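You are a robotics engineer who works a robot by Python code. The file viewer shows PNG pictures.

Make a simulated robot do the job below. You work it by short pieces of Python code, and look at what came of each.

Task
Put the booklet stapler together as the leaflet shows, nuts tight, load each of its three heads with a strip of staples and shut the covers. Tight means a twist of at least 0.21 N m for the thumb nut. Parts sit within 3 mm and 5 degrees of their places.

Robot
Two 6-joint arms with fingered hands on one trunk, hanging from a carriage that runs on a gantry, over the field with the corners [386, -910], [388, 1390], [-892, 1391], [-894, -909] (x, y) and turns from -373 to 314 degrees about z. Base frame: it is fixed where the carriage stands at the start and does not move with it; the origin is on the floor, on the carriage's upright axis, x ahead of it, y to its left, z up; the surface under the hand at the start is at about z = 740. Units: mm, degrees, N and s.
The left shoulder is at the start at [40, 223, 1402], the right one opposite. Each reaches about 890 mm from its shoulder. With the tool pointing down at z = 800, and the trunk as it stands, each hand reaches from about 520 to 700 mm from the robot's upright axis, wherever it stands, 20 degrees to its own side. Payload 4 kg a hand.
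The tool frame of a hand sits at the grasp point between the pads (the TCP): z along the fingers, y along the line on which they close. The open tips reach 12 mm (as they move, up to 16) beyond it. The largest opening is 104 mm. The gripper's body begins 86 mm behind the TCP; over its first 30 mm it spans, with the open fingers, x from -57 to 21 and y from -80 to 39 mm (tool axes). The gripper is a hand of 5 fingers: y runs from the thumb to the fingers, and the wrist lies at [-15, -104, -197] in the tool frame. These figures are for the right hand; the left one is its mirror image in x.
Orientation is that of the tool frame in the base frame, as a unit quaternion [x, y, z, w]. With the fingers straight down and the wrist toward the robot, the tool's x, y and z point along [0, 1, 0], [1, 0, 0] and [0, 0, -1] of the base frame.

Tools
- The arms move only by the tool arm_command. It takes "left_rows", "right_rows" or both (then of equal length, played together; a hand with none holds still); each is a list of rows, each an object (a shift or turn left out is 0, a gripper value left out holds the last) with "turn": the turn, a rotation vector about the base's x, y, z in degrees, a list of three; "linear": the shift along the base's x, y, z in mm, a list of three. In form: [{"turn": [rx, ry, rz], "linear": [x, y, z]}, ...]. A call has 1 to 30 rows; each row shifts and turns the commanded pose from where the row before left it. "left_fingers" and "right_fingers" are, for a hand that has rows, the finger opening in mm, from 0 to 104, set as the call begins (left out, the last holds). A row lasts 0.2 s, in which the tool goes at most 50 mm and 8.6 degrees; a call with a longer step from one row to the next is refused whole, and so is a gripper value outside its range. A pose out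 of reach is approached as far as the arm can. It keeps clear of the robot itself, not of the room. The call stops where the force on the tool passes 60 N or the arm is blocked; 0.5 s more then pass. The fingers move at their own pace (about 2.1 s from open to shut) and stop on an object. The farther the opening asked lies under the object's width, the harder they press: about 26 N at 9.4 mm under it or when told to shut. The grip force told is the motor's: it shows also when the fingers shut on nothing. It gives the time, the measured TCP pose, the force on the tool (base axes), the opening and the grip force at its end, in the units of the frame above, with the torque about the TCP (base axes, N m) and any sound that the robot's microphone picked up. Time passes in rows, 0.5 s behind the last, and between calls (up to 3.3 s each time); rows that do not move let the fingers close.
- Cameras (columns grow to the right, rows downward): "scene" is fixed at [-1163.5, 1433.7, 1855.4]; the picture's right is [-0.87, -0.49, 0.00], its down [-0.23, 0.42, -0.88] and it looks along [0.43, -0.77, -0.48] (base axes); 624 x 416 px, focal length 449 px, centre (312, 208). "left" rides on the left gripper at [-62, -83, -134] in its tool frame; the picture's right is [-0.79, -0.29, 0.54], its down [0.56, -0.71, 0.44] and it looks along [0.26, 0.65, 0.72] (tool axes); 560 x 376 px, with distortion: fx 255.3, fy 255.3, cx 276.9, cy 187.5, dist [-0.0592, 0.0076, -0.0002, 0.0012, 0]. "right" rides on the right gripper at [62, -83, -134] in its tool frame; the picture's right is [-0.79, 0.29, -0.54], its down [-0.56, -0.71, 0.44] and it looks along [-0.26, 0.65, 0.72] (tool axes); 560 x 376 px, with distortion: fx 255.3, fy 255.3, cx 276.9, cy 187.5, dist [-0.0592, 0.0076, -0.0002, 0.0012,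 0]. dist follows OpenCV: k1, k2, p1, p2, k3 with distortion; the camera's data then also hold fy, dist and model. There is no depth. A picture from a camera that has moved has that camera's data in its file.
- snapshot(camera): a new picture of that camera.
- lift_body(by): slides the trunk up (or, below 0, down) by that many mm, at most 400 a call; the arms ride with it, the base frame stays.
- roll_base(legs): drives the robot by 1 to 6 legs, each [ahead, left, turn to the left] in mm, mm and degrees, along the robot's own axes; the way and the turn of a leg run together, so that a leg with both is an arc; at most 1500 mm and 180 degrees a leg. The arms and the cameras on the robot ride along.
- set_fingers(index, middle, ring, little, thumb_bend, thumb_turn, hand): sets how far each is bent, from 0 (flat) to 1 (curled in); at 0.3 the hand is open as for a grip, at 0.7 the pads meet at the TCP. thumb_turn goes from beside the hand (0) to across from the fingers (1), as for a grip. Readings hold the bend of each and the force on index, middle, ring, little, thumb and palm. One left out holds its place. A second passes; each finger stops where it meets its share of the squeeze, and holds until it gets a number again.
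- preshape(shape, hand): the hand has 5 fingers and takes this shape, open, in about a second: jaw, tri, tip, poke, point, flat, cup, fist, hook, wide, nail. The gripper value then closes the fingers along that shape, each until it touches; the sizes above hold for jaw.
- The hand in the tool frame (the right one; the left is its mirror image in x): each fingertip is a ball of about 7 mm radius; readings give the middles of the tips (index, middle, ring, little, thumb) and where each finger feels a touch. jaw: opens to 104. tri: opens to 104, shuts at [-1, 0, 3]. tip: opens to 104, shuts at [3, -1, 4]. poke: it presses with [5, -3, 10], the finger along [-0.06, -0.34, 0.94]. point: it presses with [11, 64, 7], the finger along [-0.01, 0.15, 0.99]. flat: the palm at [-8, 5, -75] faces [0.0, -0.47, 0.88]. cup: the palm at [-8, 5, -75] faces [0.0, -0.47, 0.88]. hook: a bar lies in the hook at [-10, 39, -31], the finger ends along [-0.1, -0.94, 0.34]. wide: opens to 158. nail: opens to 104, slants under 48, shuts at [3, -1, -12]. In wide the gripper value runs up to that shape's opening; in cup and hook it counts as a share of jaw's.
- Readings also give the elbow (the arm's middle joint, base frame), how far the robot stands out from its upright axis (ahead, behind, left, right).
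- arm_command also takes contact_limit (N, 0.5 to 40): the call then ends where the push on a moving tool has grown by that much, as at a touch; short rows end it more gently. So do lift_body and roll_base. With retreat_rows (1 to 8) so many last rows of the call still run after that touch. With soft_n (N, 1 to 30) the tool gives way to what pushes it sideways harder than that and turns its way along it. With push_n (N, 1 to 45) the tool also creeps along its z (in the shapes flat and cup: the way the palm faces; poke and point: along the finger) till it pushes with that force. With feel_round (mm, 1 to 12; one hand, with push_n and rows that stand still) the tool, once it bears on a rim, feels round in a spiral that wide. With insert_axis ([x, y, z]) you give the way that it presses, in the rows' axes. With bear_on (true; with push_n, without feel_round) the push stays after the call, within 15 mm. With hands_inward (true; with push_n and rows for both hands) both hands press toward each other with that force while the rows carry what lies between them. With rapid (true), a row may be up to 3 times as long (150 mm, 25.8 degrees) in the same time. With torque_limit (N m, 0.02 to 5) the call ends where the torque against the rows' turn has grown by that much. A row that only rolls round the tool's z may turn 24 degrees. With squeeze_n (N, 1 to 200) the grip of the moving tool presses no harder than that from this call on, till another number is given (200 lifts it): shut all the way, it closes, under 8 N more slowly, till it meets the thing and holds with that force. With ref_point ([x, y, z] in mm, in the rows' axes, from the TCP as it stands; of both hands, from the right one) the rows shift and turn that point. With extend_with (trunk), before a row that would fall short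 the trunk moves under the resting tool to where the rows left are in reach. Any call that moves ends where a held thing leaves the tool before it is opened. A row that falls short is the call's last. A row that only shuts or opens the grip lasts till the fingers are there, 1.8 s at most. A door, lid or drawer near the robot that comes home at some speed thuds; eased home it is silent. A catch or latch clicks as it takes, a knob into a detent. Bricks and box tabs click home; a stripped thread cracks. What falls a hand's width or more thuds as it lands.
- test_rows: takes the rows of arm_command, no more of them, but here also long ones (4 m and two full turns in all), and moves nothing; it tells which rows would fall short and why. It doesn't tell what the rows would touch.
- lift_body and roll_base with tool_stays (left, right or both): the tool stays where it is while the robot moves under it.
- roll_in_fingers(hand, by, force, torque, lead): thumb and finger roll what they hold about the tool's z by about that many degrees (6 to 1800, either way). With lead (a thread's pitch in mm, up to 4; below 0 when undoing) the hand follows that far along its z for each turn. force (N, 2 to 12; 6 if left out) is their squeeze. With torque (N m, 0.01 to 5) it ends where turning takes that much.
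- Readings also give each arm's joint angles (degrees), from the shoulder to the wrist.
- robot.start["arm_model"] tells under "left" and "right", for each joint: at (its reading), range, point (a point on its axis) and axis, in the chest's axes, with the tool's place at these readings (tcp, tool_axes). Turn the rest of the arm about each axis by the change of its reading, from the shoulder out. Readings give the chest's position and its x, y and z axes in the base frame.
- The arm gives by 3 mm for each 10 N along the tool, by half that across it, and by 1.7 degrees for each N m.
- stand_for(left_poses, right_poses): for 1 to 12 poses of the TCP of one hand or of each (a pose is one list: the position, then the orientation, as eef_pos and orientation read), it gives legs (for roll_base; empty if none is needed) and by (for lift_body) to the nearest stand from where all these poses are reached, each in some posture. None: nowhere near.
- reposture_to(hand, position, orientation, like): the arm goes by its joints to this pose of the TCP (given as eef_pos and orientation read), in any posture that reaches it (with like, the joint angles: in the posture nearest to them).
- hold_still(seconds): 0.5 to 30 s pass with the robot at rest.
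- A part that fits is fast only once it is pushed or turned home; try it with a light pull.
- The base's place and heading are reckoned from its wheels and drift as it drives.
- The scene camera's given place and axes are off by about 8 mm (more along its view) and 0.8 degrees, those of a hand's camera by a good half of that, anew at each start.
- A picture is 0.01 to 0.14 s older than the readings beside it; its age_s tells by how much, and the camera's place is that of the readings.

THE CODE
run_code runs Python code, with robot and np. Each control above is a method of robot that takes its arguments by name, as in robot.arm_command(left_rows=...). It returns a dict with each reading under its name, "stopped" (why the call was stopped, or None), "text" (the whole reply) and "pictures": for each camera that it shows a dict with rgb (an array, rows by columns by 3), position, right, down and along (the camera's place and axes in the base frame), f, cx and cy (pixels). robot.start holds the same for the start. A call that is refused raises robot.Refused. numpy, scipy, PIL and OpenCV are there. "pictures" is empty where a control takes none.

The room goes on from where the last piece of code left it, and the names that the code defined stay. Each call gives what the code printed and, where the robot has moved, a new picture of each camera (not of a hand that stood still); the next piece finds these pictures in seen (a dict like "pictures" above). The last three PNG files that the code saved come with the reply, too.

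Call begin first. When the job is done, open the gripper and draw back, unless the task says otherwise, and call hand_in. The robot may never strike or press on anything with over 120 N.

Request:
begin()

```text
The code runs in /workdir/runs/start0.
clock: 0.0
left_eef_pos: [592.3, 425.2, 1033.1]
left_orientation: [0.707, 0.707, 0.0, 0.0]
left_force: [-0.2, -0.8, 0.4]
left_ft_torque: [0.01, 0.02, 0.0]
left_finger_gap: 103.5
left_gripper_force: 0.1
left_shape: jaw
left_bend: [0.3, 0.3, 0.3, 0.3, 0.3, 0.98]
left_finger forces: [0.0, 0.0, 0.1, 0.1, 0.1, 0.0]
left_fingertips: [[-11.4, 59.0, 2.9], [10.7, 58.9, 3.9], [31.2, 59.2, 0.9], [55.0, 55.2, -18.3], [-0.6, -58.8, 1.8]]
left_joint angles: [24.0, 24.4, 0.0, 90.3, 24.4, -77.3, 0.1]
left_elbow: [194.8, 363.5, 1128.1]
right_eef_pos: [425.0, -424.0, 1032.7]
right_orientation: [0.707, 0.707, 0.0, 0.0]
right_force: [0.5, -0.1, -0.4]
right_ft_torque: [-0.01, 0.02, -0.01]
right_finger_gap: 103.5
right_gripper_force: 0.1
right_shape: jaw
right_bend: [0.3, 0.3, 0.3, 0.3, 0.3, 0.98]
right_finger forces: [0.1, 0.0, 0.0, 0.0, 0.0, 0.1]
right_fingertips: [[11.6, 57.6, 3.3], [-10.2, 58.9, 4.5], [-31.0, 58.8, -0.4], [-55.5, 54.7, -17.8], [-0.1, -58.7, 1.3]]
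right_joint angles: [-18.9, 58.2, 0.0, 124.8, 33.7, -59.3, 34.3]
right_elbow: [10.1, -513.1, 1221.7]
trunk travel left (down, up): [-575.0, 225.0]
robot x, y, heading: [-0.2, 1.5, 0.0]
stands out: [668.0, 94.0, 487.0, 597.0]
chest position: [0.4, 0.2, 1402.2]
chest axes: [[1.0, 0.0, 0.0], [0.0, 1.0, 0.0], [0.0, 0.0, 1.0]]
at 0 s; pictures: scene, right, left
```

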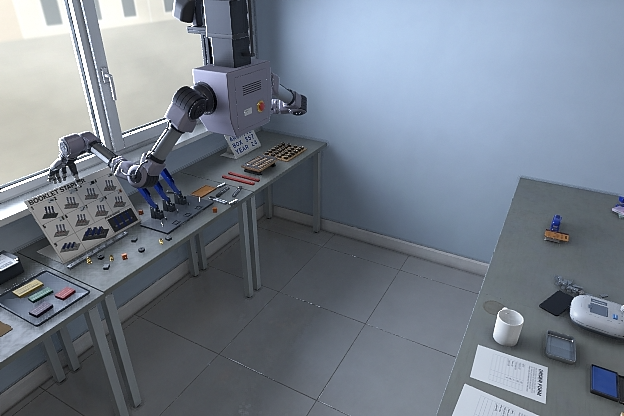

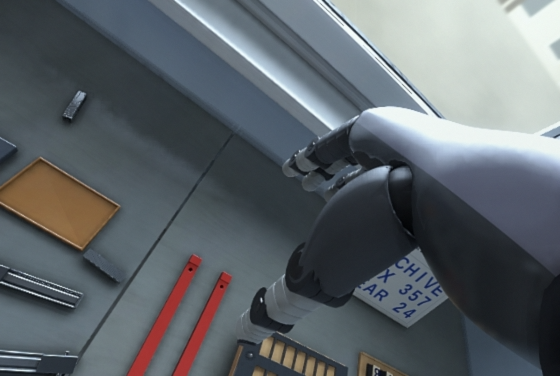

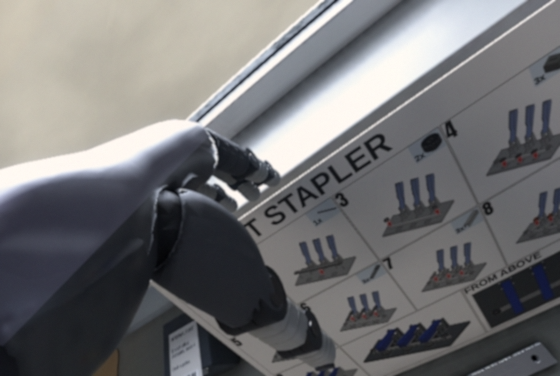

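```python
import numpy as np, cv2
from PIL import Image
print(robot.start.keys())
for k,v in robot.start['pictures'].items():
    print(k,{a:(b if a!='rgb' else b.shape) for a,b in v.items()})
print(robot.start['arm_model'])
im=robot.start['pictures']['scene']['rgb']
Image.fromarray(im[120:340,0:330]).resize((1485,990),Image.LANCZOS).save('a.png')
print([m for m in dir(robot) if not m.startswith('_')])
```

```text
dict_keys(['stopped', 'text', 'clock', 'left_eef_pos', 'left_orientation', 'left_force', 'left_ft_torque', 'left_finger_gap', 'left_gripper_force', 'left_shape', 'left_bend', 'left_finger forces', 'left_fingertips', 'left_joint angles', 'left_elbow', 'right_eef_pos', 'right_orientation', 'right_force', 'right_ft_torque', 'right_finger_gap', 'right_gripper_force', 'right_shape', 'right_bend', 'right_finger forces', 'right_fingertips', 'right_joint angles', 'right_elbow', 'trunk travel left (down, up)', 'robot x, y, heading', 'stands out', 'chest position', 'chest axes', 'pictures', 'arm_model'])
scene {'position': array([-1163.5,  1433.7,  1855.4]), 'right': array([-0.8737, -0.4865,  0.    ]), 'down': array([-0.2346,  0.4213, -0.8761]), 'along': array([ 0.4262, -0.7654, -0.4822]), 'f': 448.7, 'cx': 312.0, 'cy': 208.0, 'age_s': 0.112, 'rgb': (416, 624, 3)}
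right {'position': array([ 342.4, -361.6, 1166.3]), 'right': array([ 0.2895, -0.788 ,  0.5433]), 'down': array([-0.7061, -0.5591, -0.4347]), 'along': array([ 0.6463, -0.2577, -0.7182]), 'f': 255.3, 'cx': 276.9, 'cy': 187.5, 'fy': 255.3, 'dist': array([-0.0592,  0.0076, -0.0002,  0.0012,  0.    ]), 'model': 'radial', 'age_s': 0.037, 'rgb': (376, 560, 3)}
left {'position': array([ 509.3,  363.2, 1166.7]), 'right': array([-0.2899, -0.789 , -0.5417]), 'down': array([-0.7056,  0.5586, -0.436 ]), 'along': array([ 0.6466,  0.2558, -0.7187]), 'f': 255.3, 'cx': 276.9, 'cy': 187.5, 'fy': 255.3, 'dist': array([-0.0592,  0.0076, -0.0002,  0.0012,  0.    ]), 'model': 'radial', 'age_s': 0.022, 'rgb': (376, 560, 3)}
{'left': {'at': [23.98, 24.42, 0.0, 90.29, 24.39, -77.25, 0.12], 'range': [[-66.0, 170.0], [-23.0, 147.0], [0.0, 0.0], [2.0, 144.0], [-164.0, 164.0], [-115.0, 115.0], [-172.0, 172.0]], 'point': [[40.0, 152.4, 0.0], [40.0, 223.0, 0.0], [78.2, 265.7, -85.9], [195.0, 365.2, -274.0], [296.5, 377.6, -258.5], [488.1, 439.7, -172.2], [521.2, 439.7, -216.1]], 'axis': [[0.0, -1.0, 0.0], [0.9137, 0.0, 0.4065], [0.0, 0.0, 0.0], [0.168, -0.9106, -0.3777], [-0.9118, 0.0021, -0.4107], [-0.0017, -1.0, -0.0012], [-0.6018, 0.0001, 0.7987]], 'slides': [False, False, False, False, False, False, False], 'tcp': [592.5, 424.7, -369.4], 'tool_axes': [[0.0, 1.0, -0.0001], [1.0, 0.0, -0.0001], [-0.0001, -0.0001, -1.0]]}, 'right': {'at': [-18.85, 58.18, 0.0, 124.83, 33.69, -59.32, 34.35], 'range': [[-66.0, 170.0], [-23.0, 147.0], [0.0, 0.0], [2.0, 144.0], [-164.0, 164.0], [-115.0, 115.0], [-172.0, 172.0]], 'point': [[40.0, -152.3, 0.0], [40.0, -223.0, 0.0], [22.4, -310.7, -51.5], [10.0, -515.4, -181.5], [108.5, -488.5, -197.5], [320.3, -438.3, -172.1], [353.4, -438.3, -216.1]], 'axis': [[0.0, -1.0,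 0.0], [-0.9463, 0.0, 0.3232], [0.0, 0.0, 0.0], [0.2746, -0.5273, 0.8041], [0.8741, 0.4853, 0.0198], [0.4507, -0.8256, 0.3395], [0.6017, 0.0, -0.7987]], 'slides': [False, False, False, False, False, False, False], 'tcp': [424.7, -423.3, -369.4], 'tool_axes': [[-0.0001, 1.0, 0.0], [1.0, 0.0001, -0.0001], [-0.0001, 0.0, -1.0]]}}
['Refused', 'start']
at 0 s; pictures: a.png
```

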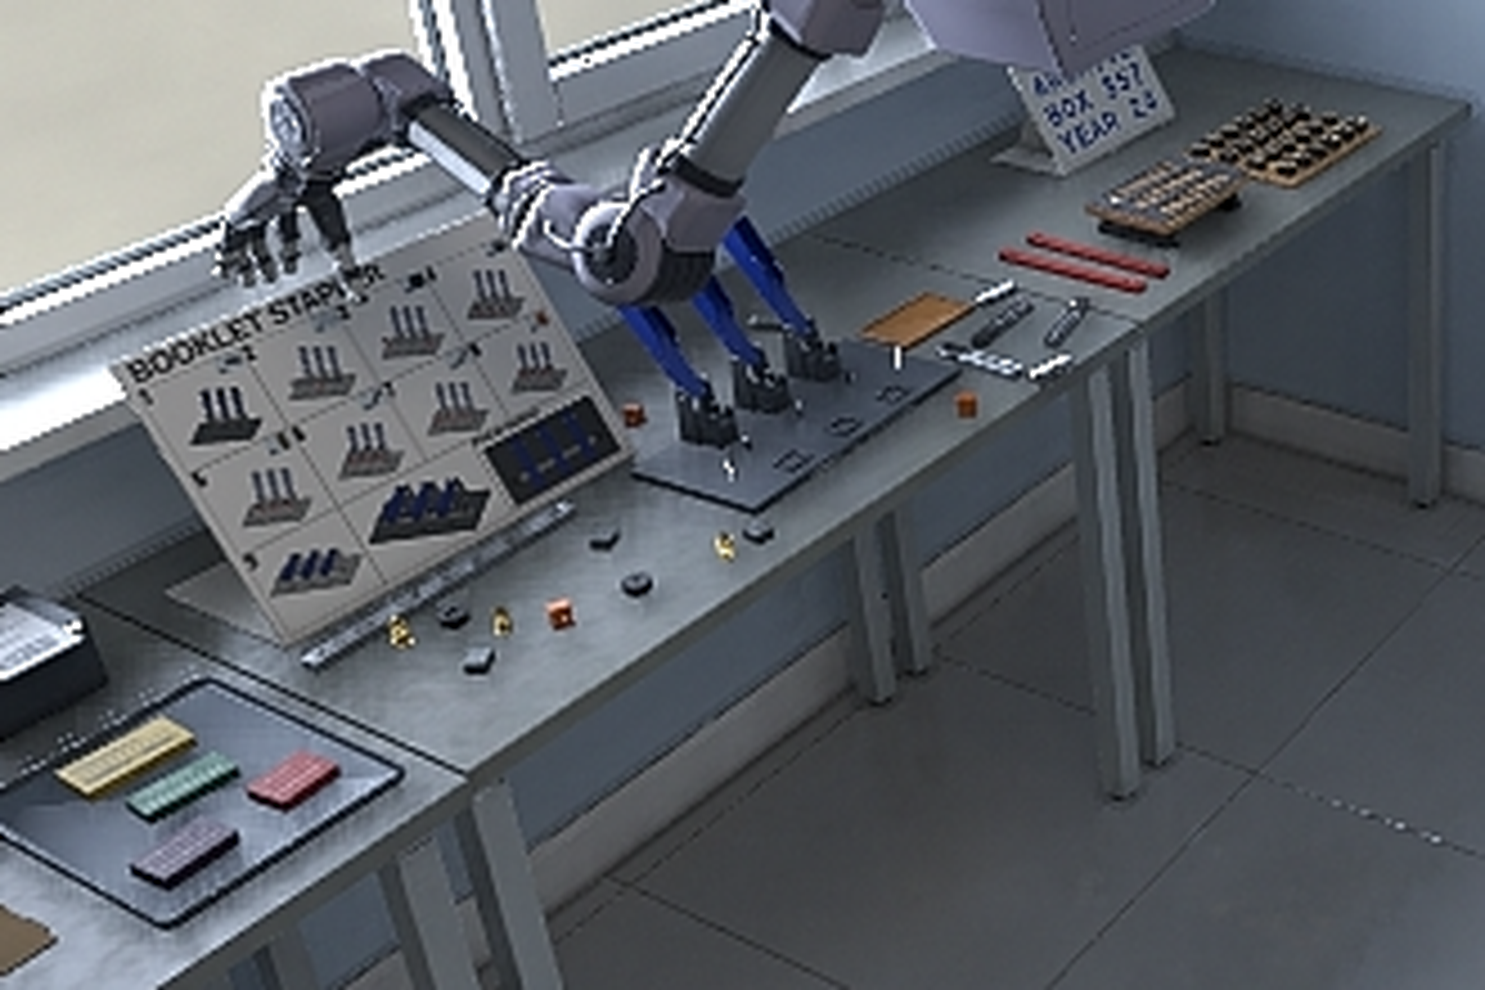

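```python
from scipy.spatial.transform import Rotation as Rot
np.set_printoptions(precision=1,suppress=True,linewidth=160)
def ray(p,u,v):
    if 'dist' in p:
        K=np.array([[p['f'],0,p['cx']],[0,p['fy'],p['cy']],[0,0,1]])
        x,y=cv2.undistortPointsIter(np.array([[[u,v]]],float),K,np.array(p['dist'],float),None,None,(3,50,1e-9))[0,0] if hasattr(cv2,'undistortPointsIter') else cv2.undistortPoints(np.array([[[u,v]]],float),K,np.array(p['dist'],float))[0,0]
    else:
        x,y=(u-p['cx'])/p['f'],(v-p['cy'])/p['f']
    d=np.array(p['along'])+x*np.array(p['right'])+y*np.array(p['down'])
    return np.array(p['position'],float),d/np.linalg.norm(d)
def bp(p,u,v,z=740):
    o,d=ray(p,u,v); return o+d*(z-o[2])/d[2]
def proj(p,X):
    X=np.asarray(X,float); d=X-np.array(p['position'])
    x=d@np.array(p['right']); y=d@np.array(p['down']); z=d@np.array(p['along'])
    x=x/z;y=y/z
    if 'dist' in p:
        k1,k2,p1,p2,k3=p['dist']; r2=x*x+y*y; g=1+k1*r2+k2*r2*r2+k3*r2**3
        x,y=x*g+2*p1*x*y+p2*(r2+2*x*x), y*g+p1*(r2+2*y*y)+2*p2*x*y
    return np.stack([p['f']*x+p['cx'],p.get('fy',p['f'])*y+p['cy']],-1)
S=robot.start['pictures']['scene']
for n,(a,b) in dict(leafL=(290,640),leafR=(635,460),base1=(635,475),base2=(755,510),base3=(960,372),rail1=(305,662),rail2=(572,508),nut=(637,585),nut2=(452,615),org=(560,615),org2=(966,405),org3=(633,415),tray=(920,322),ch=(1000,325),edge1=(470,775),edge2=(1140,322),edge3=(80,595)).items():
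    print(n,bp(S,a/4.5,120+b/4.5))
print(robot.start['text'])
```

```text
leafL [505.4 587.6 740. ]
leafR [480.2 194.1 740. ]
base1 [455.7 216.5 740. ]
base2 [292.  205.9 740. ]
base3 [ 304.9 -134.8  740. ]
rail1 [461.8 603.  740. ]
rail2 [461.3 295.7 740. ]
nut [291.8 363.9 740. ]
nut2 [406.9 486.2 740. ]
org [316.6 435.9 740. ]
org2 [246.9 -76.1 740. ]
org3 [559.5 124.5 740. ]
tray [ 433.  -212.4  740. ]
ch [ 342.  -253.7  740. ]
edge1 [192.8 638.  740. ]
edge2 [ 197.1 -343.7  740. ]
edge3 [751.2 639.4 740. ]
clock: 0.0
left_eef_pos: [592.3, 425.2, 1033.1]
left_orientation: [0.707, 0.707, 0.0, 0.0]
left_force: [-0.2, -0.8, 0.4]
left_ft_torque: [0.01, 0.02, 0.0]
left_finger_gap: 103.5
left_gripper_force: 0.1
left_shape: jaw
left_bend: [0.3, 0.3, 0.3, 0.3, 0.3, 0.98]
left_finger forces: [0.0, 0.0, 0.1, 0.1, 0.1, 0.0]
left_fingertips: [[-11.4, 59.0, 2.9], [10.7, 58.9, 3.9], [31.2, 59.2, 0.9], [55.0, 55.2, -18.3], [-0.6, -58.8, 1.8]]
left_joint angles: [24.0, 24.4, 0.0, 90.3, 24.4, -77.3, 0.1]
left_elbow: [194.8, 363.5, 1128.1]
right_eef_pos: [425.0, -424.0, 1032.7]
right_orientation: [0.707, 0.707, 0.0, 0.0]
right_force: [0.5, -0.1, -0.4]
right_ft_torque: [-0.01, 0.02, -0.01]
right_finger_gap: 103.5
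right_gripper_force: 0.1
right_shape: jaw
right_bend: [0.3, 0.3, 0.3, 0.3, 0.3, 0.98]
right_finger forces: [0.1, 0.0, 0.0, 0.0, 0.0, 0.1]
right_fingertips: [[11.6, 57.6, 3.3], [-10.2, 58.9, 4.5], [-31.0, 58.8, -0.4], [-55.5, 54.7, -17.8], [-0.1, -58.7, 1.3]]
right_joint angles: [-18.9, 58.2, 0.0, 124.8, 33.7, -59.3, 34.3]
right_elbow: [10.1, -513.1, 1221.7]
trunk travel left (down, up): [-575.0, 225.0]
robot x, y, heading: [-0.2, 1.5, 0.0]
stands out: [668.0, 94.0, 487.0, 597.0]
chest position: [0.4, 0.2, 1402.2]
chest axes: [[1.0, 0.0, 0.0], [0.0, 1.0, 0.0], [0.0, 0.0, 1.0]]
at 0 s; pictures: none, as the robot has not moved
```

```python
ST=dict(robot.start)
def upd(r):
    global ST
    for k,v in r.items():
        if k not in('pictures',): ST[k]=v
    return r
r=upd(robot.roll_base(legs=[[-250,0,0]]))
print(r['text'])
```

```text
clock: 2.1
left_eef_pos: [342.9, 424.5, 1033.8]
left_orientation: [0.707, 0.707, 0.0, 0.0]
left_force: [-0.2, 0.9, 0.8]
left_ft_torque: [-0.01, -0.01, 0.01]
left_finger_gap: 103.5
left_gripper_force: 0.0
left_shape: jaw
left_bend: [0.3, 0.3, 0.3, 0.3, 0.3, 0.98]
left_finger forces: [0.0, 0.1, 0.1, 0.0, 0.0, 0.0]
left_fingertips: [[-11.4, 59.0, 2.9], [10.7, 58.9, 3.9], [31.2, 59.2, 0.9], [55.0, 55.2, -18.3], [-0.6, -58.8, 1.8]]
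left_joint angles: [24.0, 24.4, 0.0, 90.3, 24.4, -77.3, 0.1]
left_elbow: [-56.6, 366.1, 1126.9]
right_eef_pos: [174.4, -421.9, 1033.0]
right_orientation: [0.707, 0.707, 0.0, 0.0]
right_force: [-0.8, -0.7, 0.2]
right_ft_torque: [0.0, 0.01, -0.04]
right_finger_gap: 103.9
right_gripper_force: 0.1
right_shape: jaw
right_bend: [0.3, 0.3, 0.3, 0.3, 0.3, 0.98]
right_finger forces: [0.0, 0.0, 0.0, 0.1, 0.0, 0.1]
right_fingertips: [[11.6, 57.6, 3.3], [-10.2, 58.9, 4.5], [-31.0, 58.8, -0.4], [-55.5, 54.7, -17.8], [-0.1, -58.7, 1.3]]
right_joint angles: [-18.9, 58.2, 0.0, 124.8, 33.7, -59.3, 34.3]
right_elbow: [-239.9, -515.7, 1220.2]
trunk travel left (down, up): [-575.0, 225.0]
robot x, y, heading: [-248.5, 0.7, 0.2]
stands out: [668.0, 94.0, 487.0, 597.0]
chest position: [-251.9, 0.9, 1401.8]
chest axes: [[1.0, 0.0, -0.0001], [0.0, 1.0, 0.0], [0.0001, 0.0, 1.0]]
at 2 s; pictures: scene, right, left
```

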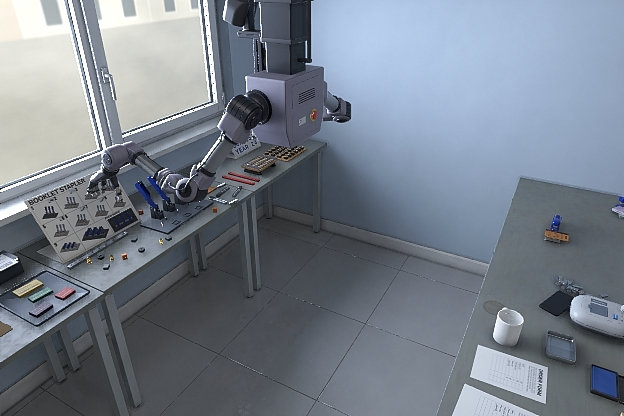

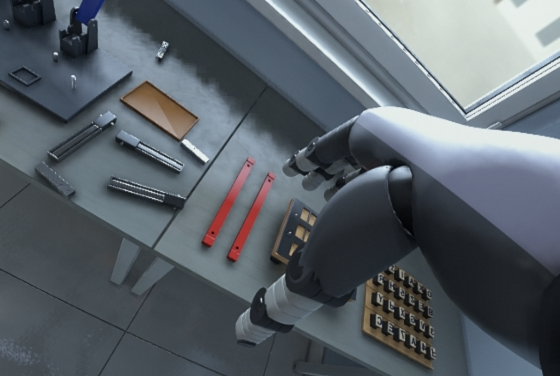

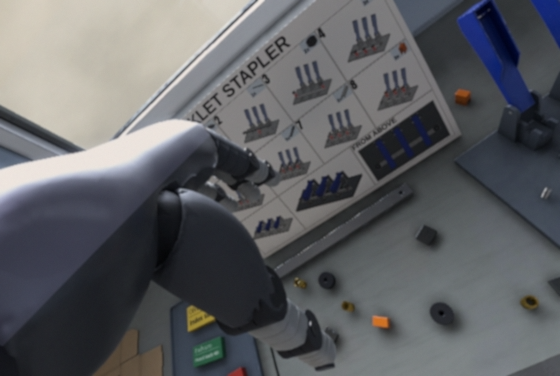

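```python
from scipy.optimize import least_squares
AM=robot.start['arm_model']
def fk(h,q,pts=False):
    m=AM[h]; R=np.eye(3); t=np.zeros(3); P=[]
    for i in range(7):
        p=np.array(m['point'][i]); P.append(R@p+t)
        a=np.array(m['axis'][i])
        if np.linalg.norm(a)<.5: continue
        Ri=Rot.from_rotvec(a/np.linalg.norm(a)*np.radians(q[i]-m['at'][i])).as_matrix()
        t=t+R@(p-Ri@p); R=R@Ri
    pos=R@np.array(m['tcp'])+t; Rt=R@np.array(m['tool_axes']).T
    return (pos,Rt,np.array(P)) if pts else (pos,Rt)
def chest():
    return np.array(ST['chest position']),np.array(ST['chest axes']).T
def ik(h,pos,R,q0=None,ch=None):
    c,C=chest() if ch is None else ch
    p=C.T@(np.array(pos)-c); Rr=C.T@R
    q0=np.array(ST[h+'_joint angles'] if q0 is None else q0,float)
    idx=[0,1,3,4,5,6]; rg=np.array(AM[h]['range'])[idx]
    def f(x):
        q=np.zeros(7); q[idx]=x; a,B=fk(h,q)
        return np.r_[a-p,300*Rot.from_matrix(B@Rr.T).as_rotvec()]
    s=least_squares(f,np.clip(q0[idx],rg[:,0]+.01,rg[:,1]-.01),bounds=(rg[:,0],rg[:,1]))
    q=np.zeros(7); q[idx]=s.x
    return q,np.linalg.norm(s.fun)
def P(h): return np.array(ST[h+'_eef_pos'],float)
def RM(h): return Rot.from_quat(ST[h+'_orientation']).as_matrix()
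RD=np.array([[0,1,0],[1,0,0],[0,0,-1.]]).T
def Rz(a): return Rot.from_euler('z',a,degrees=True).as_matrix()
def Rx(a): return Rot.from_euler('x',a,degrees=True).as_matrix()
def Ry(a): return Rot.from_euler('y',a,degrees=True).as_matrix()
def mkrows(p0,R0,p1,R1,step=40,astep=7):
    d=np.array(p1,float)-p0; rv=np.degrees(Rot.from_matrix(R1@R0.T).as_rotvec())
    n=int(max(1,np.ceil(np.linalg.norm(d)/step),np.ceil(np.linalg.norm(rv)/astep)))
    return [dict(linear=(d/n).tolist(),turn=(rv/n).tolist()) for _ in range(n)]
def brief(h):
    return f"{h} t={ST['clock']} p={P(h)} F={ST[h+'_force']} T={ST[h+'_ft_torque']} gap={ST[h+'_finger_gap']} gf={ST[h+'_gripper_force']} ff={ST[h+'_finger forces']} stop={ST.get('stopped')}"
def extra(r):
    ls=[l for l in r['text'].split('\n') if not any(l.startswith(k) for k in('left_','right_','clock','trunk travel','robot x','stands out','chest '))]
    return ' | '.join(ls)
def cmd(h,rows,fingers=None,quiet=False,**kw):
    a={h+'_rows':rows}
    if fingers is not None: a[h+'_fingers']=fingers
    r=upd(robot.arm_command(**a,**kw))
    if not quiet: print(brief(h),extra(r))
    return r
def move(h,p=None,R=None,step=40,astep=7,fingers=None,quiet=False,**kw):
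    p=P(h) if p is None else np.array(p,float); R=RM(h) if R is None else R
    rows=mkrows(P(h),RM(h),p,R,step,astep)
    while rows:
        r=cmd(h,rows[:30],fingers,quiet=True,**kw); rows=rows[30:]
        if r['stopped']: break
    if not quiet: print(brief(h),'err',P(h)-p,round(np.degrees(Rot.from_matrix(RM(h)@R.T).magnitude()),1),extra(r))
    return r
CAM={}
for h in('left','right'):
    p=robot.start['pictures'][h]; Rt=Rot.from_quat(robot.start[h+'_orientation']).as_matrix()
    CAM[h]=(Rt.T@(p['position']-np.array(robot.start[h+'_eef_pos'])),Rt.T@np.stack([p['right'],p['down'],p['along']],1))
    print(CAM[h])
    a,B=fk(h,ST[h+'_joint angles']); print(a+chest()[0],P(h))
def campose(h,R,target,dist,uv=(276.9,187.5)):
    # tool position so that target shows at pixel uv at distance dist
    d=np.array([(uv[0]-276.9)/255.3,(uv[1]-187.5)/255.3,1]); d/=np.linalg.norm(d)
    return np.array(target)-R@(CAM[h][0]+CAM[h][1]@d*dist)
def snap(c):
    r=robot.snapshot(camera=c); return r['pictures'][c]
def tri(obs):
    A=np.zeros((3,3));b=np.zeros(3)
    for p,u,v in obs:
        o,d=ray(p,u,v); M=np.eye(3)-np.outer(d,d); A+=M;b+=M@o
    X=np.linalg.solve(A,b)
    return X,[np.round(proj(p,X)-(u,v),1).tolist() for p,u,v in obs]
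L0=robot.start['pictures']['left']; L1=seen['left']; R1=seen['right']; S1=seen['scene']
print(tri([(L0,446,122),(L1,317,29)]), tri([(L1,461,135),(S1,141,222)]), tri([(L0,338,192),(L1,263,76)]))
print(tri([(L1,442,313),(S1,637/4.5,120+585/4.5)]))
```

```text
(array([ -62. ,  -83. , -133.6]), array([[-0.8,  0.6,  0.3],
       [-0.3, -0.7,  0.6],
       [ 0.5,  0.4,  0.7]]))
[ 340.6  425.4 1032.5] [ 342.9  424.5 1033.8]
(array([  62.4,  -82.6, -133.6]), array([[-0.8, -0.6, -0.3],
       [ 0.3, -0.7,  0.6],
       [-0.5,  0.4,  0.7]]))
[ 172.5 -422.6 1032. ] [ 174.4 -421.9 1033. ]
(array([631.6, 281.9, 979. ]), [[-1.3, 1.3], [0.5, -0.8]]) (array([511.5, 169.5, 719.8]), [[-0.8, 0.1], [0.2, -0.0]]) (array([636.4, 382.1, 973.9]), [[-1.6, 1.0], [0.9, -0.6]])
(array([288.3, 366.8, 742.8]), [[0.2, 0.0], [-0.1, 0.0]])
at 2 s; pictures: none, as the robot has not moved
```

```python
r=upd(robot.preshape(shape='fist',hand='right'))
r=upd(robot.roll_base(legs=[[0,560,0]])); print(ST['robot x, y, heading'],brief('right'),extra(r))
print(ST['right_fingertips'])
```

```text
[-247.1, 568.3, -0.6] right t=7.1 p=[ 173.3  142.6 1033.6] F=[-0.6, -0.7, -0.6] T=[-0.02, -0.02, 0.01] gap=0.3 gf=0.1 ff=[0.1, 0.0, 0.0, 0.0, 0.0, 0.0] stop=None 
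[[6.7, -5.6, -56.2], [-10.2, -7.1, -58.5], [-26.2, -10.4, -63.9], [-41.7, -10.1, -66.7], [20.4, 17.7, -20.5]]
at 7 s; pictures: scene, right, left
```

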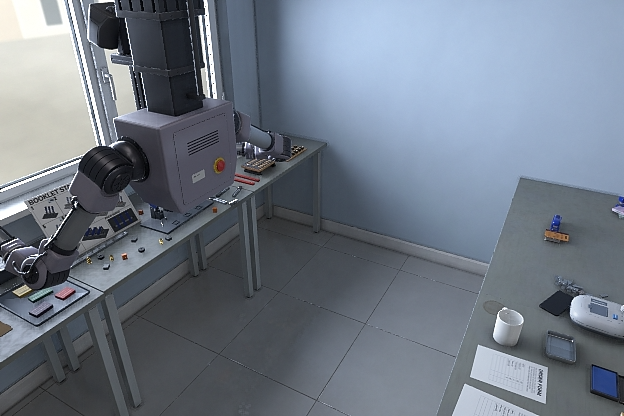

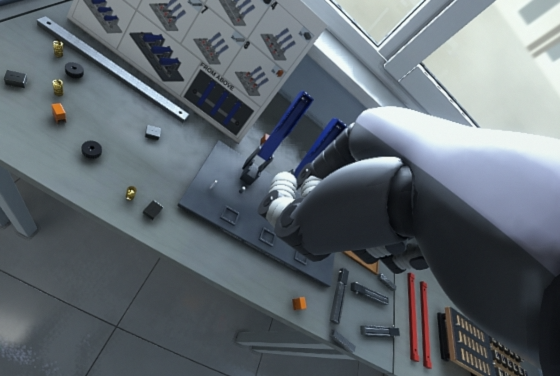

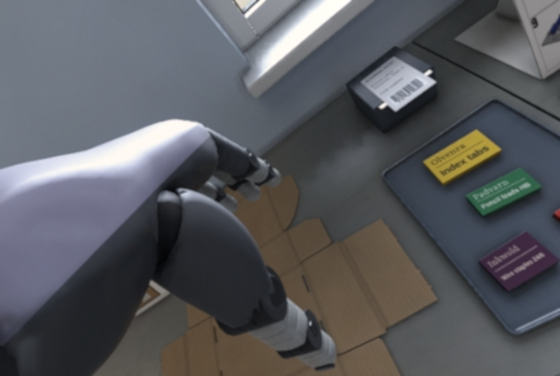

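```python
R2=seen['right']; L2=seen['left']
def lookR(h,direction,uv,roll):
    d=np.array([(uv[0]-276.9)/255.3,(uv[1]-187.5)/255.3,1]); d/=np.linalg.norm(d)
    dt=CAM[h][1]@d; w=np.array(direction,float); w/=np.linalg.norm(w)
    a=RD@dt; ax=np.cross(a,w); ang=np.arctan2(np.linalg.norm(ax),a@w)
    R=Rot.from_rotvec(ax/np.linalg.norm(ax)*ang).as_matrix()@RD
    return Rot.from_rotvec(w*np.radians(roll)).as_matrix()@R
for roll in(-60,-30,0,30,60):
    R=lookR('right',(0.87,0,-0.5),(140,170),roll); p=campose('right',R,(575,390,880),300,(140,170))
    q,e=ik('right',p,R); print(roll,p,R[:,2],q,round(e,1),p+R@[-15,-104,-197])
```

```text
-60 [ 478.6  348.1 1027. ] [ 0.7 -0.5 -0.5] [ 25.5 -10.2   0.   71.3 -12.6 -23.9 -53.8] 0.0 [ 276.9  365.  1121.1]
-30 [462.9 314.  999.6] [ 0.6 -0.4 -0.7] [ 23.6  -6.3   0.   68.4 -25.6 -21.2  -9.2] 0.0 [ 266.6  338.1 1103.2]
0 [440.7 300.3 961.1] [ 0.5 -0.1 -0.9] [ 20.8  -3.9   0.   65.5 -36.6 -21.7  32.9] 0.0 [ 251.   325.1 1076.1]
30 [418.2 310.6 921.8] [ 0.5  0.1 -0.9] [ 18.1  -4.1   0.   63.5 -40.  -24.6  66.3] 0.0 [ 234.3  329.5 1047. ]
60 [401.2 342.2 892.2] [ 0.6  0.4 -0.7] [ 16.2  -6.6   0.   62.3 -37.9 -27.8  92.7] 0.0 [ 220.9  350.1 1023.7]
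at 7 s; pictures: none, as the robot has not moved
```

```python
RL=lookR('right',(0.87,0,-0.5),(140,170),0); p=campose('right',RL,(575,390,880),300,(140,170))
move('right',[300,280,1033],RL)
move('right',p,RL)
```

```text
right t=8.5 p=[ 302.1  282.9 1030. ] F=[0.2, 0.5, -0.8] T=[-0.02, -0.01, -0.03] gap=0.3 gf=0.1 ff=[0.0, 0.0, 0.0, 0.1, 0.0, 0.0] stop=None err [ 2.1  2.9 -3. ] 0.3 right joints allow a turn about the tool's z of: [20.0, -130.0]
right t=9.9 p=[437.6 301.2 962.1] F=[0.3, -0.9, 0.5] T=[-0.03, 0.03, 0.0] gap=0.3 gf=0.1 ff=[0.1, 0.1, 0.0, 0.0, 0.1, 0.0] stop=None err [-3.1  0.9  1. ] 0.4 right joints allow a turn about the tool's z of: [0.0, 0.0]
at 10 s; pictures: scene, right
```

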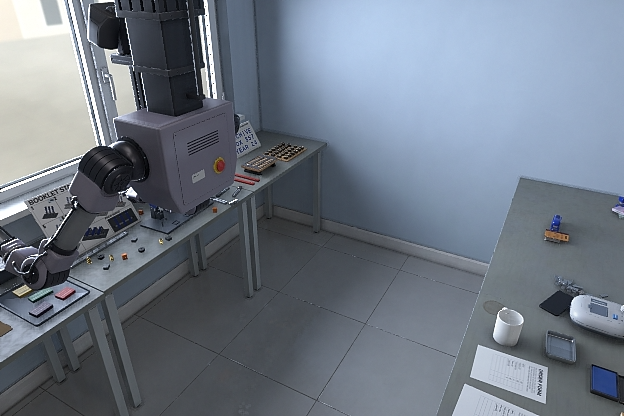

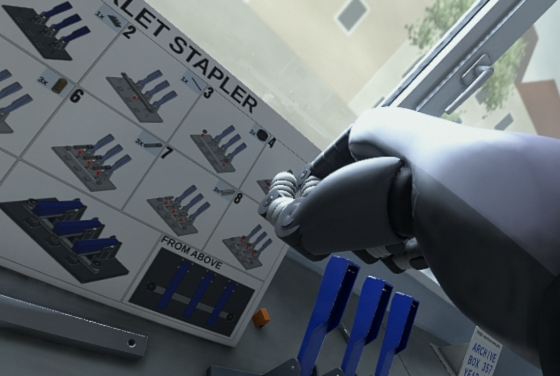

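```python
R3=seen['right']
pts=[]
for a,b in[((236,143),(233,348)),((199,72),(160,246)),((252,110),(255,287)),((236,135),(229,337)),((184,101),(128,303))]:
    X,e=tri([(R2,*a),(R3,*b)]); print(X,e); pts.append(X)
print(tri([(L0,446,122),(L1,317,29),(R3,268,137)]),tri([(L0,338,192),(L1,263,76),(R3,203,88)]))
def warp(p,O,U,V,w,h,s):
    g=np.stack(np.meshgrid(np.arange(int(w*s))/s,np.arange(int(h*s))/s),-1)
    X=np.array(O)+g[...,:1]*np.array(U)+g[...,1:]*np.array(V)
    uv=proj(p,X).astype(np.float32)
    return cv2.remap(p['rgb'],uv[...,0],uv[...,1],cv2.INTER_CUBIC)
def enh(im,g=1.0,lo=0.5,hi=99.7):
    m=im.sum(-1)>0
    a,b=np.percentile(im[m],[lo,hi]); return (np.clip((im.astype(float)-a)/(b-a),0,1)**g*255).astype(np.uint8)
def save(im,n='a.png'): Image.fromarray(im).save(n)
```

```text
[502.4 183.1 752.6] [[0.5, -0.5], [-0.7, 1.1]]
[556.2 329.9 808.6] [[1.2, -1.3], [-2.0, 2.5]]
[544.6 196.5 821.9] [[1.0, -1.1], [-1.2, 2.1]]
[512.2 193.6 760.7] [[-0.1, 0.1], [0.2, -0.2]]
[524.2 326.4 742.5] [[0.6, -0.4], [-1.1, 1.1]]
(array([630.4, 284.9, 981. ]), [[-4.0, 3.0], [-1.6, -0.3], [2.6, 2.6]]) (array([633.3, 383.8, 977.7]), [[-3.3, 2.8], [-0.9, -0.9], [2.0, 3.4]])
at 10 s; pictures: none, as the robot has not moved
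```

```python
A=np.array(pts+[[630.4,284.9,981],[633.3,383.8,977.7]]); c0=A.mean(0); n=np.linalg.svd(A-c0)[2][2]; n*=np.sign(n[0]); print(n*100,(A-c0)@n)
U=np.cross(n,[0,0,1]); U/=np.linalg.norm(U); V=np.cross(n,U); print(U*100,V*100)
LO=c0-U*340-V*200; LU,LV,LN=U,V,n
save(enh(warp(R3,LO,LU,LV,480,330,3),0.8))
```

```text
[ 90.1 -12.2 -41.6] [-4.8  2.6  2.9 -0.6  1.6  3.2 -4.8]
[-13.4 -99.1   0. ] [-41.2   5.6 -91. ]
at 10 s; pictures: a.png
```

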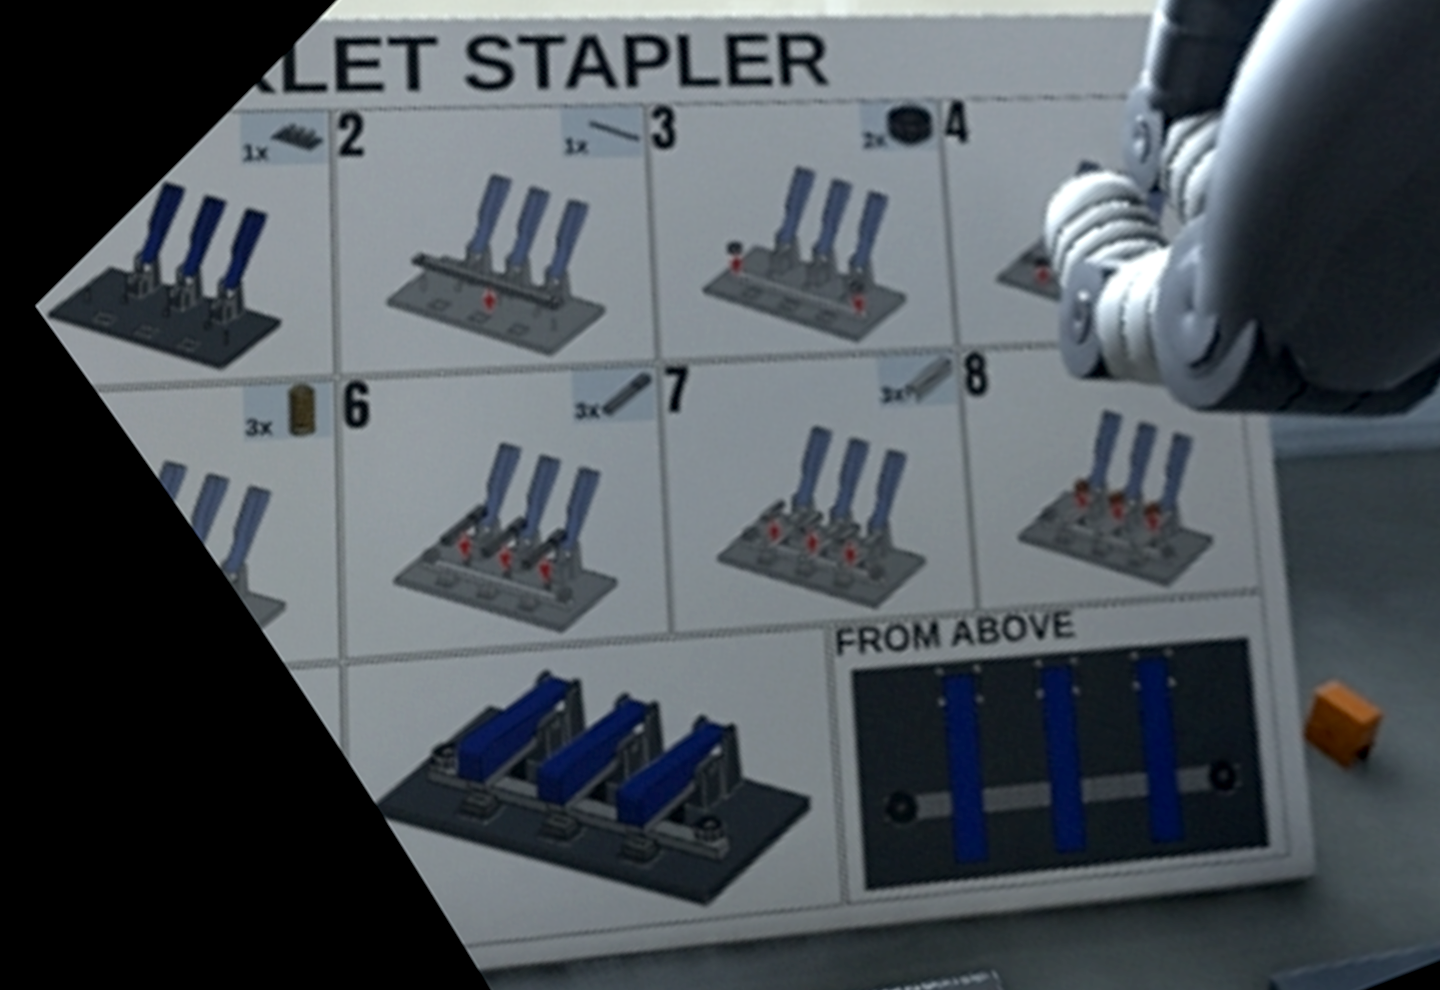

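```python
def LP(u,v): return LO+LU*u/3+LV*v/3
box=np.array([[x,y,z] for x in(-58,28) for y in(-52,41) for z in(-129,-12)])
def clear(p,R): 
    B=p+box@R.T; return round(-((B-LO)@LN).max()),round(B[:,2].min())
uv=(120,150)
RL=lookR('right',(0.88,-0.03,-0.47),uv,-15)
VW={}
for nme,(u,v) in dict(c4=(1100,220),c3=(800,230),c2=(490,240),c1=(170,240)).items():
    p=campose('right',RL,LP(u,v),200,uv); print(nme,p,clear(p,RL),ik('right',p,RL))
```

```text
c4 [ 557.9  141.2 1003.3] (38, 976) (array([  52.3,   17.7,    0. ,   19.4, -164. ,    0.8,  156.1]), np.float64(16.28965486345411))
c3 [ 569.9  240.5 1000.2] (38, 973) (array([  58.6,    9.3,    0. ,    3.8, -149.6,  -10.8,  138.5]), np.float64(5.198370478669314))
c2 [582.4 343.1 997.2] (38, 970) (array([  58.1,   -0.7,    0. ,    2. , -128.5,  -18.8,  116.3]), np.float64(17.029370531816333))
c1 [596.7 448.8 997.2] (38, 970) (array([  57.9,   -9.6,    0. ,    2. , -119.4,  -25. ,  106. ]), np.float64(43.42942163466539))
at 10 s; pictures: none, as the robot has not moved
```

```python
print(tri([(R2,307,95),(R3,347,261)]), tri([(R2,249,190),(R3,290,420)]))
c,C=chest()
RL=lookR('right',(0.88,-0.03,-0.47),uv,-45)
for nme,(u,v) in dict(c4=(1100,220),c3=(800,230),c2=(490,240),c1=(170,240),c5=(170,520),c6=(500,510),c7=(820,490),c8=(1110,480),c9=(170,800),cf=(590,780),ca=(1050,760)).items():
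    p=campose('right',RL,LP(u,v),200,uv); print(nme,p,clear(p,RL),ik('right',p,RL,ch=(c+[120,0,0],C)))
```

```text
(array([532.7, 132.7, 933.5]), [[0.2, -0.4], [-0.2, 0.6]]) (array([423.4, 105.1, 751. ]), [[3.4, -2.8], [-3.7, 8.3]])
c4 [ 580.2  166.4 1043.5] (40, 1009) (array([ 23.6,   9. ,   0. ,  73.3,  -7. , -20.5, -29.7]), np.float64(2.548639041162478e-13))
c3 [ 592.2  265.7 1040.5] (40, 1006) (array([ 24.7,  -2.7,   0. ,  69.6, -30. , -19.2, -17.1]), np.float64(9.379410777555761e-12))
c2 [ 604.8  368.3 1037.4] (40, 1003) (array([ 27.1, -11.6,   0. ,  59.6, -64. , -16.9,  10.2]), np.float64(4.774087676461857e-13))
c1 [ 619.1  474.  1037.4] (40, 1003) (array([ 32.9, -18.2,   0. ,  45.2, -96.6, -20.7,  40.1]), np.float64(4.4748668652282974e-13))
c5 [580.6 479.2 952.5] (40, 919) (array([  27.7,  -14.8,    0. ,   39.6, -124.9,  -21.2,   71.5]), np.float64(6.223039626332454e-13))
c6 [567.2 370.  955.6] (40, 922) (array([  20.8,   -5.8,    0. ,   53.4, -108.7,  -11.6,   60.7]), np.float64(4.86561923730954e-13))
c7 [555.7 263.9 961.6] (40, 928) (array([ 18.2,   4.4,   0. ,  58.5, -91.7,  -5.5,  52. ]), np.float64(4.849917997800097e-13))
c8 [544.1 168.  964.7] (40, 931) (array([ 17.5,  10. ,   0. ,  62. , -38.6,  -4.1,   3.7]), np.float64(1.446189472462872))
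c9 [542.2 484.4 867.6] (40, 834) (array([  29.5,  -12.2,    0. ,   22.6, -148. ,  -31.2,   98.9]), np.float64(8.155114967648473e-13))
cf [526.1 345.3 873.7] (40, 840) (array([  17.1,    0.7,    0. ,   48.5, -146.7,  -13.7,  104.5]), np.float64(9.751395158087587e-13))
ca [508.3 193.  879.8] (40, 846) (array([ 14.6,   7. ,   0. ,  60.4,  27.2,   4.1, -64.4]), np.float64(20.269382169443965))
at 10 s; pictures: none, as the robot has not moved
```

```python
r=upd(robot.roll_base(legs=[[70,0,0]],tool_stays='right')); print(extra(r))
r=upd(robot.lift_body(by=-130,tool_stays='both')); print(extra(r),ST['chest position'],P('left'),P('right'),ST['right_elbow'])
RL=lookR('right',(0.82,-0.03,-0.57),uv,-35)
for nme,(u,v) in dict(c4=(1100,220),c3=(800,230),c2=(490,240),c1=(170,240),c5=(170,520),c6=(500,510),c7=(820,490),c8=(1110,480),c9=(170,800),cf=(590,780),ca=(1050,760)).items():
    p=campose('right',RL,LP(u,v),195,uv); q,e=ik('right',p,RL); print(nme,p,clear(p,RL),q,round(e))
```

```text
[-178.9, 570.7, 1272.2] [ 418.   989.3 1033.2] [436.6 300.4 962.4] [-33.5, 398.6, 948.9]
c4 [ 587.9  156.1 1032.9] (24, 1006) [ 43.    9.1   0.   69.1  -2.8 -43.2 -28.6] 0
c3 [ 600.   255.3 1029.9] (24, 1003) [ 43.6  -2.5   0.   67.  -18.5 -42.5 -21.9] 0
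c2 [ 612.5  357.9 1026.8] (24, 1000) [ 45.9 -13.1   0.   58.2 -36.5 -39.2 -10.4] 0
c1 [ 626.8  463.6 1026.8] (24, 1000) [ 52.3 -20.9   0.   40.3 -58.3 -35.9  11.1] 0
c5 [588.4 468.8 942. ] (24, 915) [ 40.9 -21.    0.   43.9 -69.4 -30.4  20.6] 0
c6 [575.  359.6 945. ] (24, 918) [ 35.2 -13.3   0.   61.1 -42.3 -32.1  -4.9] 0
c7 [563.4 253.6 951. ] (24, 924) [ 33.1  -2.3   0.   70.2 -20.8 -35.5 -18.8] 0
c8 [551.8 157.6 954.1] (24, 927) [ 32.4   9.3   0.   72.3  -4.4 -36.1 -25.5] 0
c9 [549.9 474.  857.1] (24, 830) [ 32.8 -19.    0.   40.7 -89.  -25.   41.9] 0
cf [533.9 334.9 863.1] (24, 836) [ 25.8  -9.8   0.   60.8 -48.7 -23.    4.7] 0
ca [516.  182.6 869.2] (24, 842) [ 23.5   6.3   0.   70.  -13.3 -25.4 -18. ] 0
at 14 s; pictures: scene, left
```

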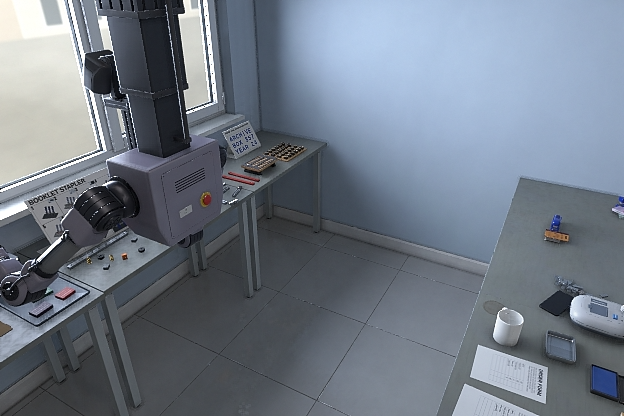

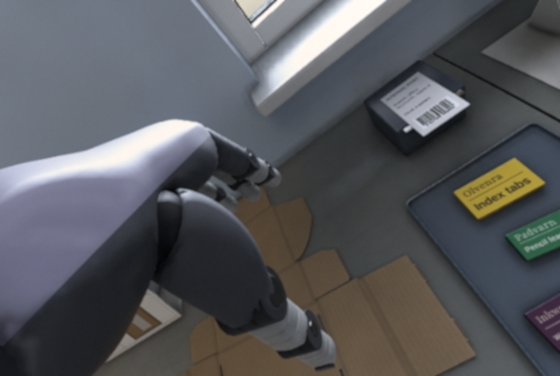

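```python
p=campose('right',RL,LP(650,370),235,uv); print(p,clear(p,RL))
move('right',p,RL)
```

```text
[ 554.7  308.7 1010.3] (63, 983)
right t=16.1 p=[ 554.8  308.2 1011.8] F=[0.2, -0.3, -1.1] T=[0.01, 0.03, 0.01] gap=0.3 gf=0.0 ff=[0.1, 0.1, 0.0, 0.0, 0.0, 0.0] stop=None err [ 0.1 -0.5  1.5] 0.2 right joints allow a turn about the tool's z of: [110.0, -120.0]
at 16 s; pictures: scene, right
```

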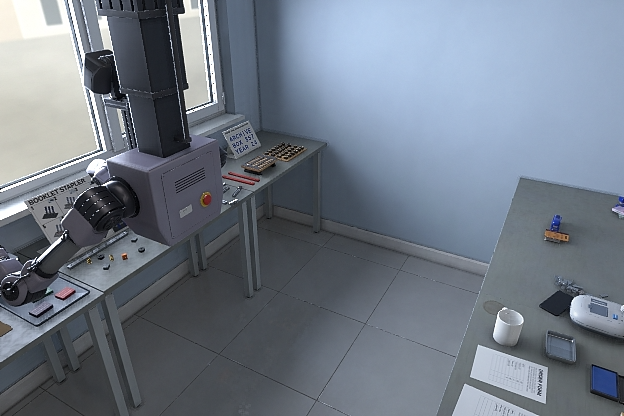

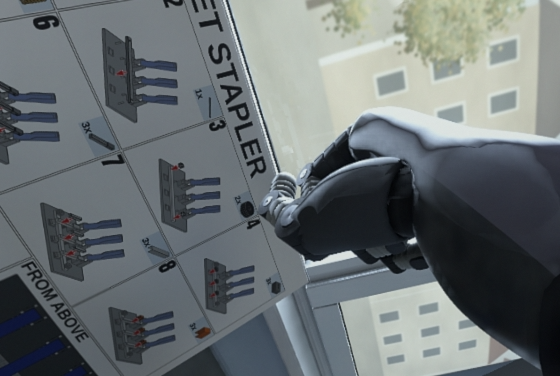

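```python
R4=seen['right']
pts=[]
for a,b in[((203,88),(216,126)),((268,137),(253,223)),((160,246),(23,281)),((75,95),(47,22)),((166,153),(111,159)),((231,196),(167,267)),((130,31),(173,4))]:
    X,e=tri([(R3,*a),(R4,*b)]); print(X,e,round((X-LO)@LN,1)); pts.append(X)
save(enh(warp(R4,LO+LU*100+LV*20,LU,LV,340,230,4),0.8))
```

```text
[617.9 386.9 982.2] [[0.9, 0.3], [-0.8, -1.0]] -21.0
[622.  292.7 982.6] [[-0.2, 0.1], [0.3, 0.1]] -5.9
[547.6 330.2 821.7] [[1.8, 0.2], [-2.3, -1.6]] -10.7
[595.3 483.5 903.1] [[-1.3, -1.6], [0.3, 2.9]] -20.3
[596.4 384.3 900.9] [[-2.9, -1.6], [2.3, 4.1]] -6.2
[591.7 288.1 901.7] [[1.8, -0.2], [-2.4, -1.2]] 0.9
[618.8 474.6 982.6] [[-0.3, -0.7], [-0.2, 0.9]] -31.0
at 16 s; pictures: a.png
```

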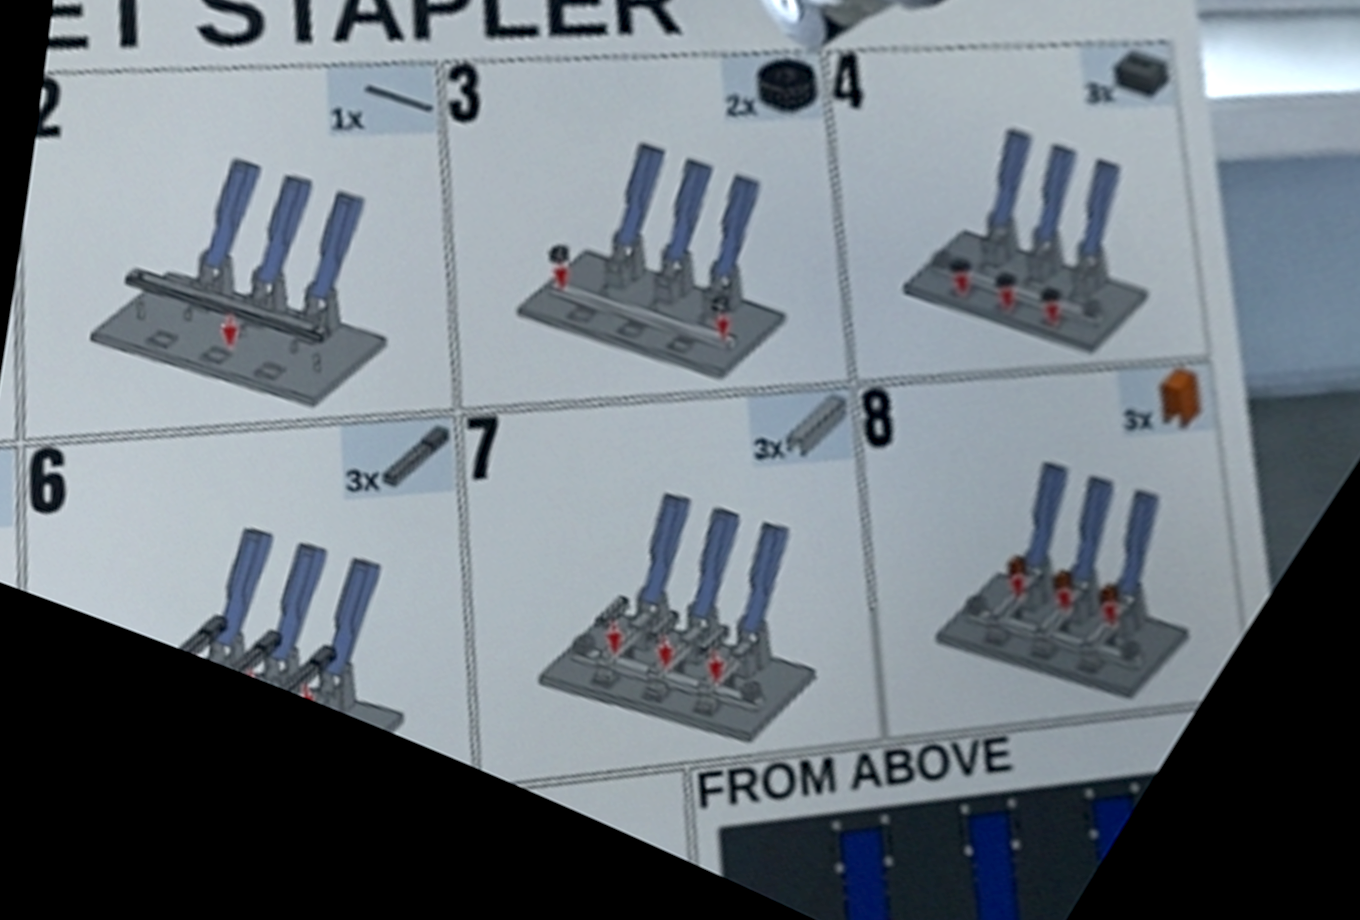

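```python
LN=np.array([np.cos(np.radians(25)),0,-np.sin(np.radians(25))]); LU=np.array([0,-1.,0]); LV=np.cross(LN,LU); print(LV)
LO=np.array([619,582,982.])-LV*5   # top-left corner of cell grid
def LQ(a,b): return LO+LU*a+LV*b
RL=lookR('right',(0.92,0,-0.39),uv,-40)
cells={f'c{i+1}':(48+96*(i%4),45+88*(i//4)) for i in range(9)}; cells['cf']=(168,221); cells['ca']=(312,221)
for nme,(a,b) in cells.items():
    p=campose('right',RL,LQ(a,b),178,uv); q,e=ik('right',p,RL); print(nme,p,clear(p,RL),q,round(e))
```

```text
[-0.4 -0.  -0.9]
c1 [ 586.8  453.6 1019.2] (28, 981) [ 36.1 -21.4   0.   59.3 -67.7 -24.1  12.6] 0
c2 [ 586.8  357.6 1019.2] (28, 981) [ 34.7 -13.1   0.   68.2 -41.7 -25.2  -8. ] 0
c3 [ 586.8  261.6 1019.2] (28, 981) [ 34.7  -2.4   0.   72.3 -21.  -26.8 -19.9] 0
c4 [ 586.8  165.6 1019.2] (28, 981) [ 36.    9.1   0.   71.   -2.9 -25.9 -27.9] 0
c5 [549.6 453.6 939.4] (28, 902) [ 26.6 -18.7   0.   58.9 -88.8 -18.   35.8] 0
c6 [549.6 357.6 939.4] (28, 902) [ 25.3 -11.2   0.   66.3 -59.6 -16.   12.1] 0
c7 [549.6 261.6 939.4] (28, 902) [ 25.4  -1.7   0.   70.7 -31.4 -16.7  -8.1] 0
c8 [549.6 165.6 939.4] (28, 902) [ 26.7   9.2   0.   70.2  -8.3 -16.2 -21.4] 0
c9 [512.5 453.6 859.7] (28, 822) [  19.9  -14.2    0.    56.  -119.1  -16.3   70.3] 0
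cf [512.5 333.6 859.7] (28, 822) [  18.1   -1.9    0.    61.4 -104.9   -8.8   66.4] 0
ca [512.5 189.6 859.7] (28, 822) [ 19.3   8.3   0.   63.5 -38.1  -4.1   8.6] 10
at 16 s; pictures: none, as the robot has not moved
```

```python
def cellimg(p,nme,s=7,w=104,h=96):
    a,b=cells[nme]; return enh(warp(p,LQ(a-w/2,b-h/2),LU,LV,w,h,s),0.85,0.2,99.8)
for nme in('c4','c3','c2','c1','c5','c6','c7'):
    p=campose('right',RL,LQ(*cells[nme]),178,uv)
    r=move('right',p,RL,step=25,quiet=True)
    if r['stopped']: print(r['text']); break
    VW[nme]=snap('right')
print(brief('right'))
save(np.hstack([cellimg(VW['c1'],'c1'),cellimg(VW['c2'],'c2')]),'a.png')
save(np.hstack([cellimg(VW['c3'],'c3'),cellimg(VW['c4'],'c4')]),'b.png')
save(np.hstack([cellimg(VW['c5'],'c5'),cellimg(VW['c6'],'c6')]),'c.png')
```

```text
right t=24.0 p=[549.  262.7 937.4] F=[-0.2, 0.1, 0.1] T=[0.04, -0.01, 0.0] gap=0.3 gf=0.1 ff=[0.1, 0.0, 0.0, 0.0, 0.0, 0.0] stop=None
at 24 s; pictures: scene, right, a.png, b.png, c.png
```

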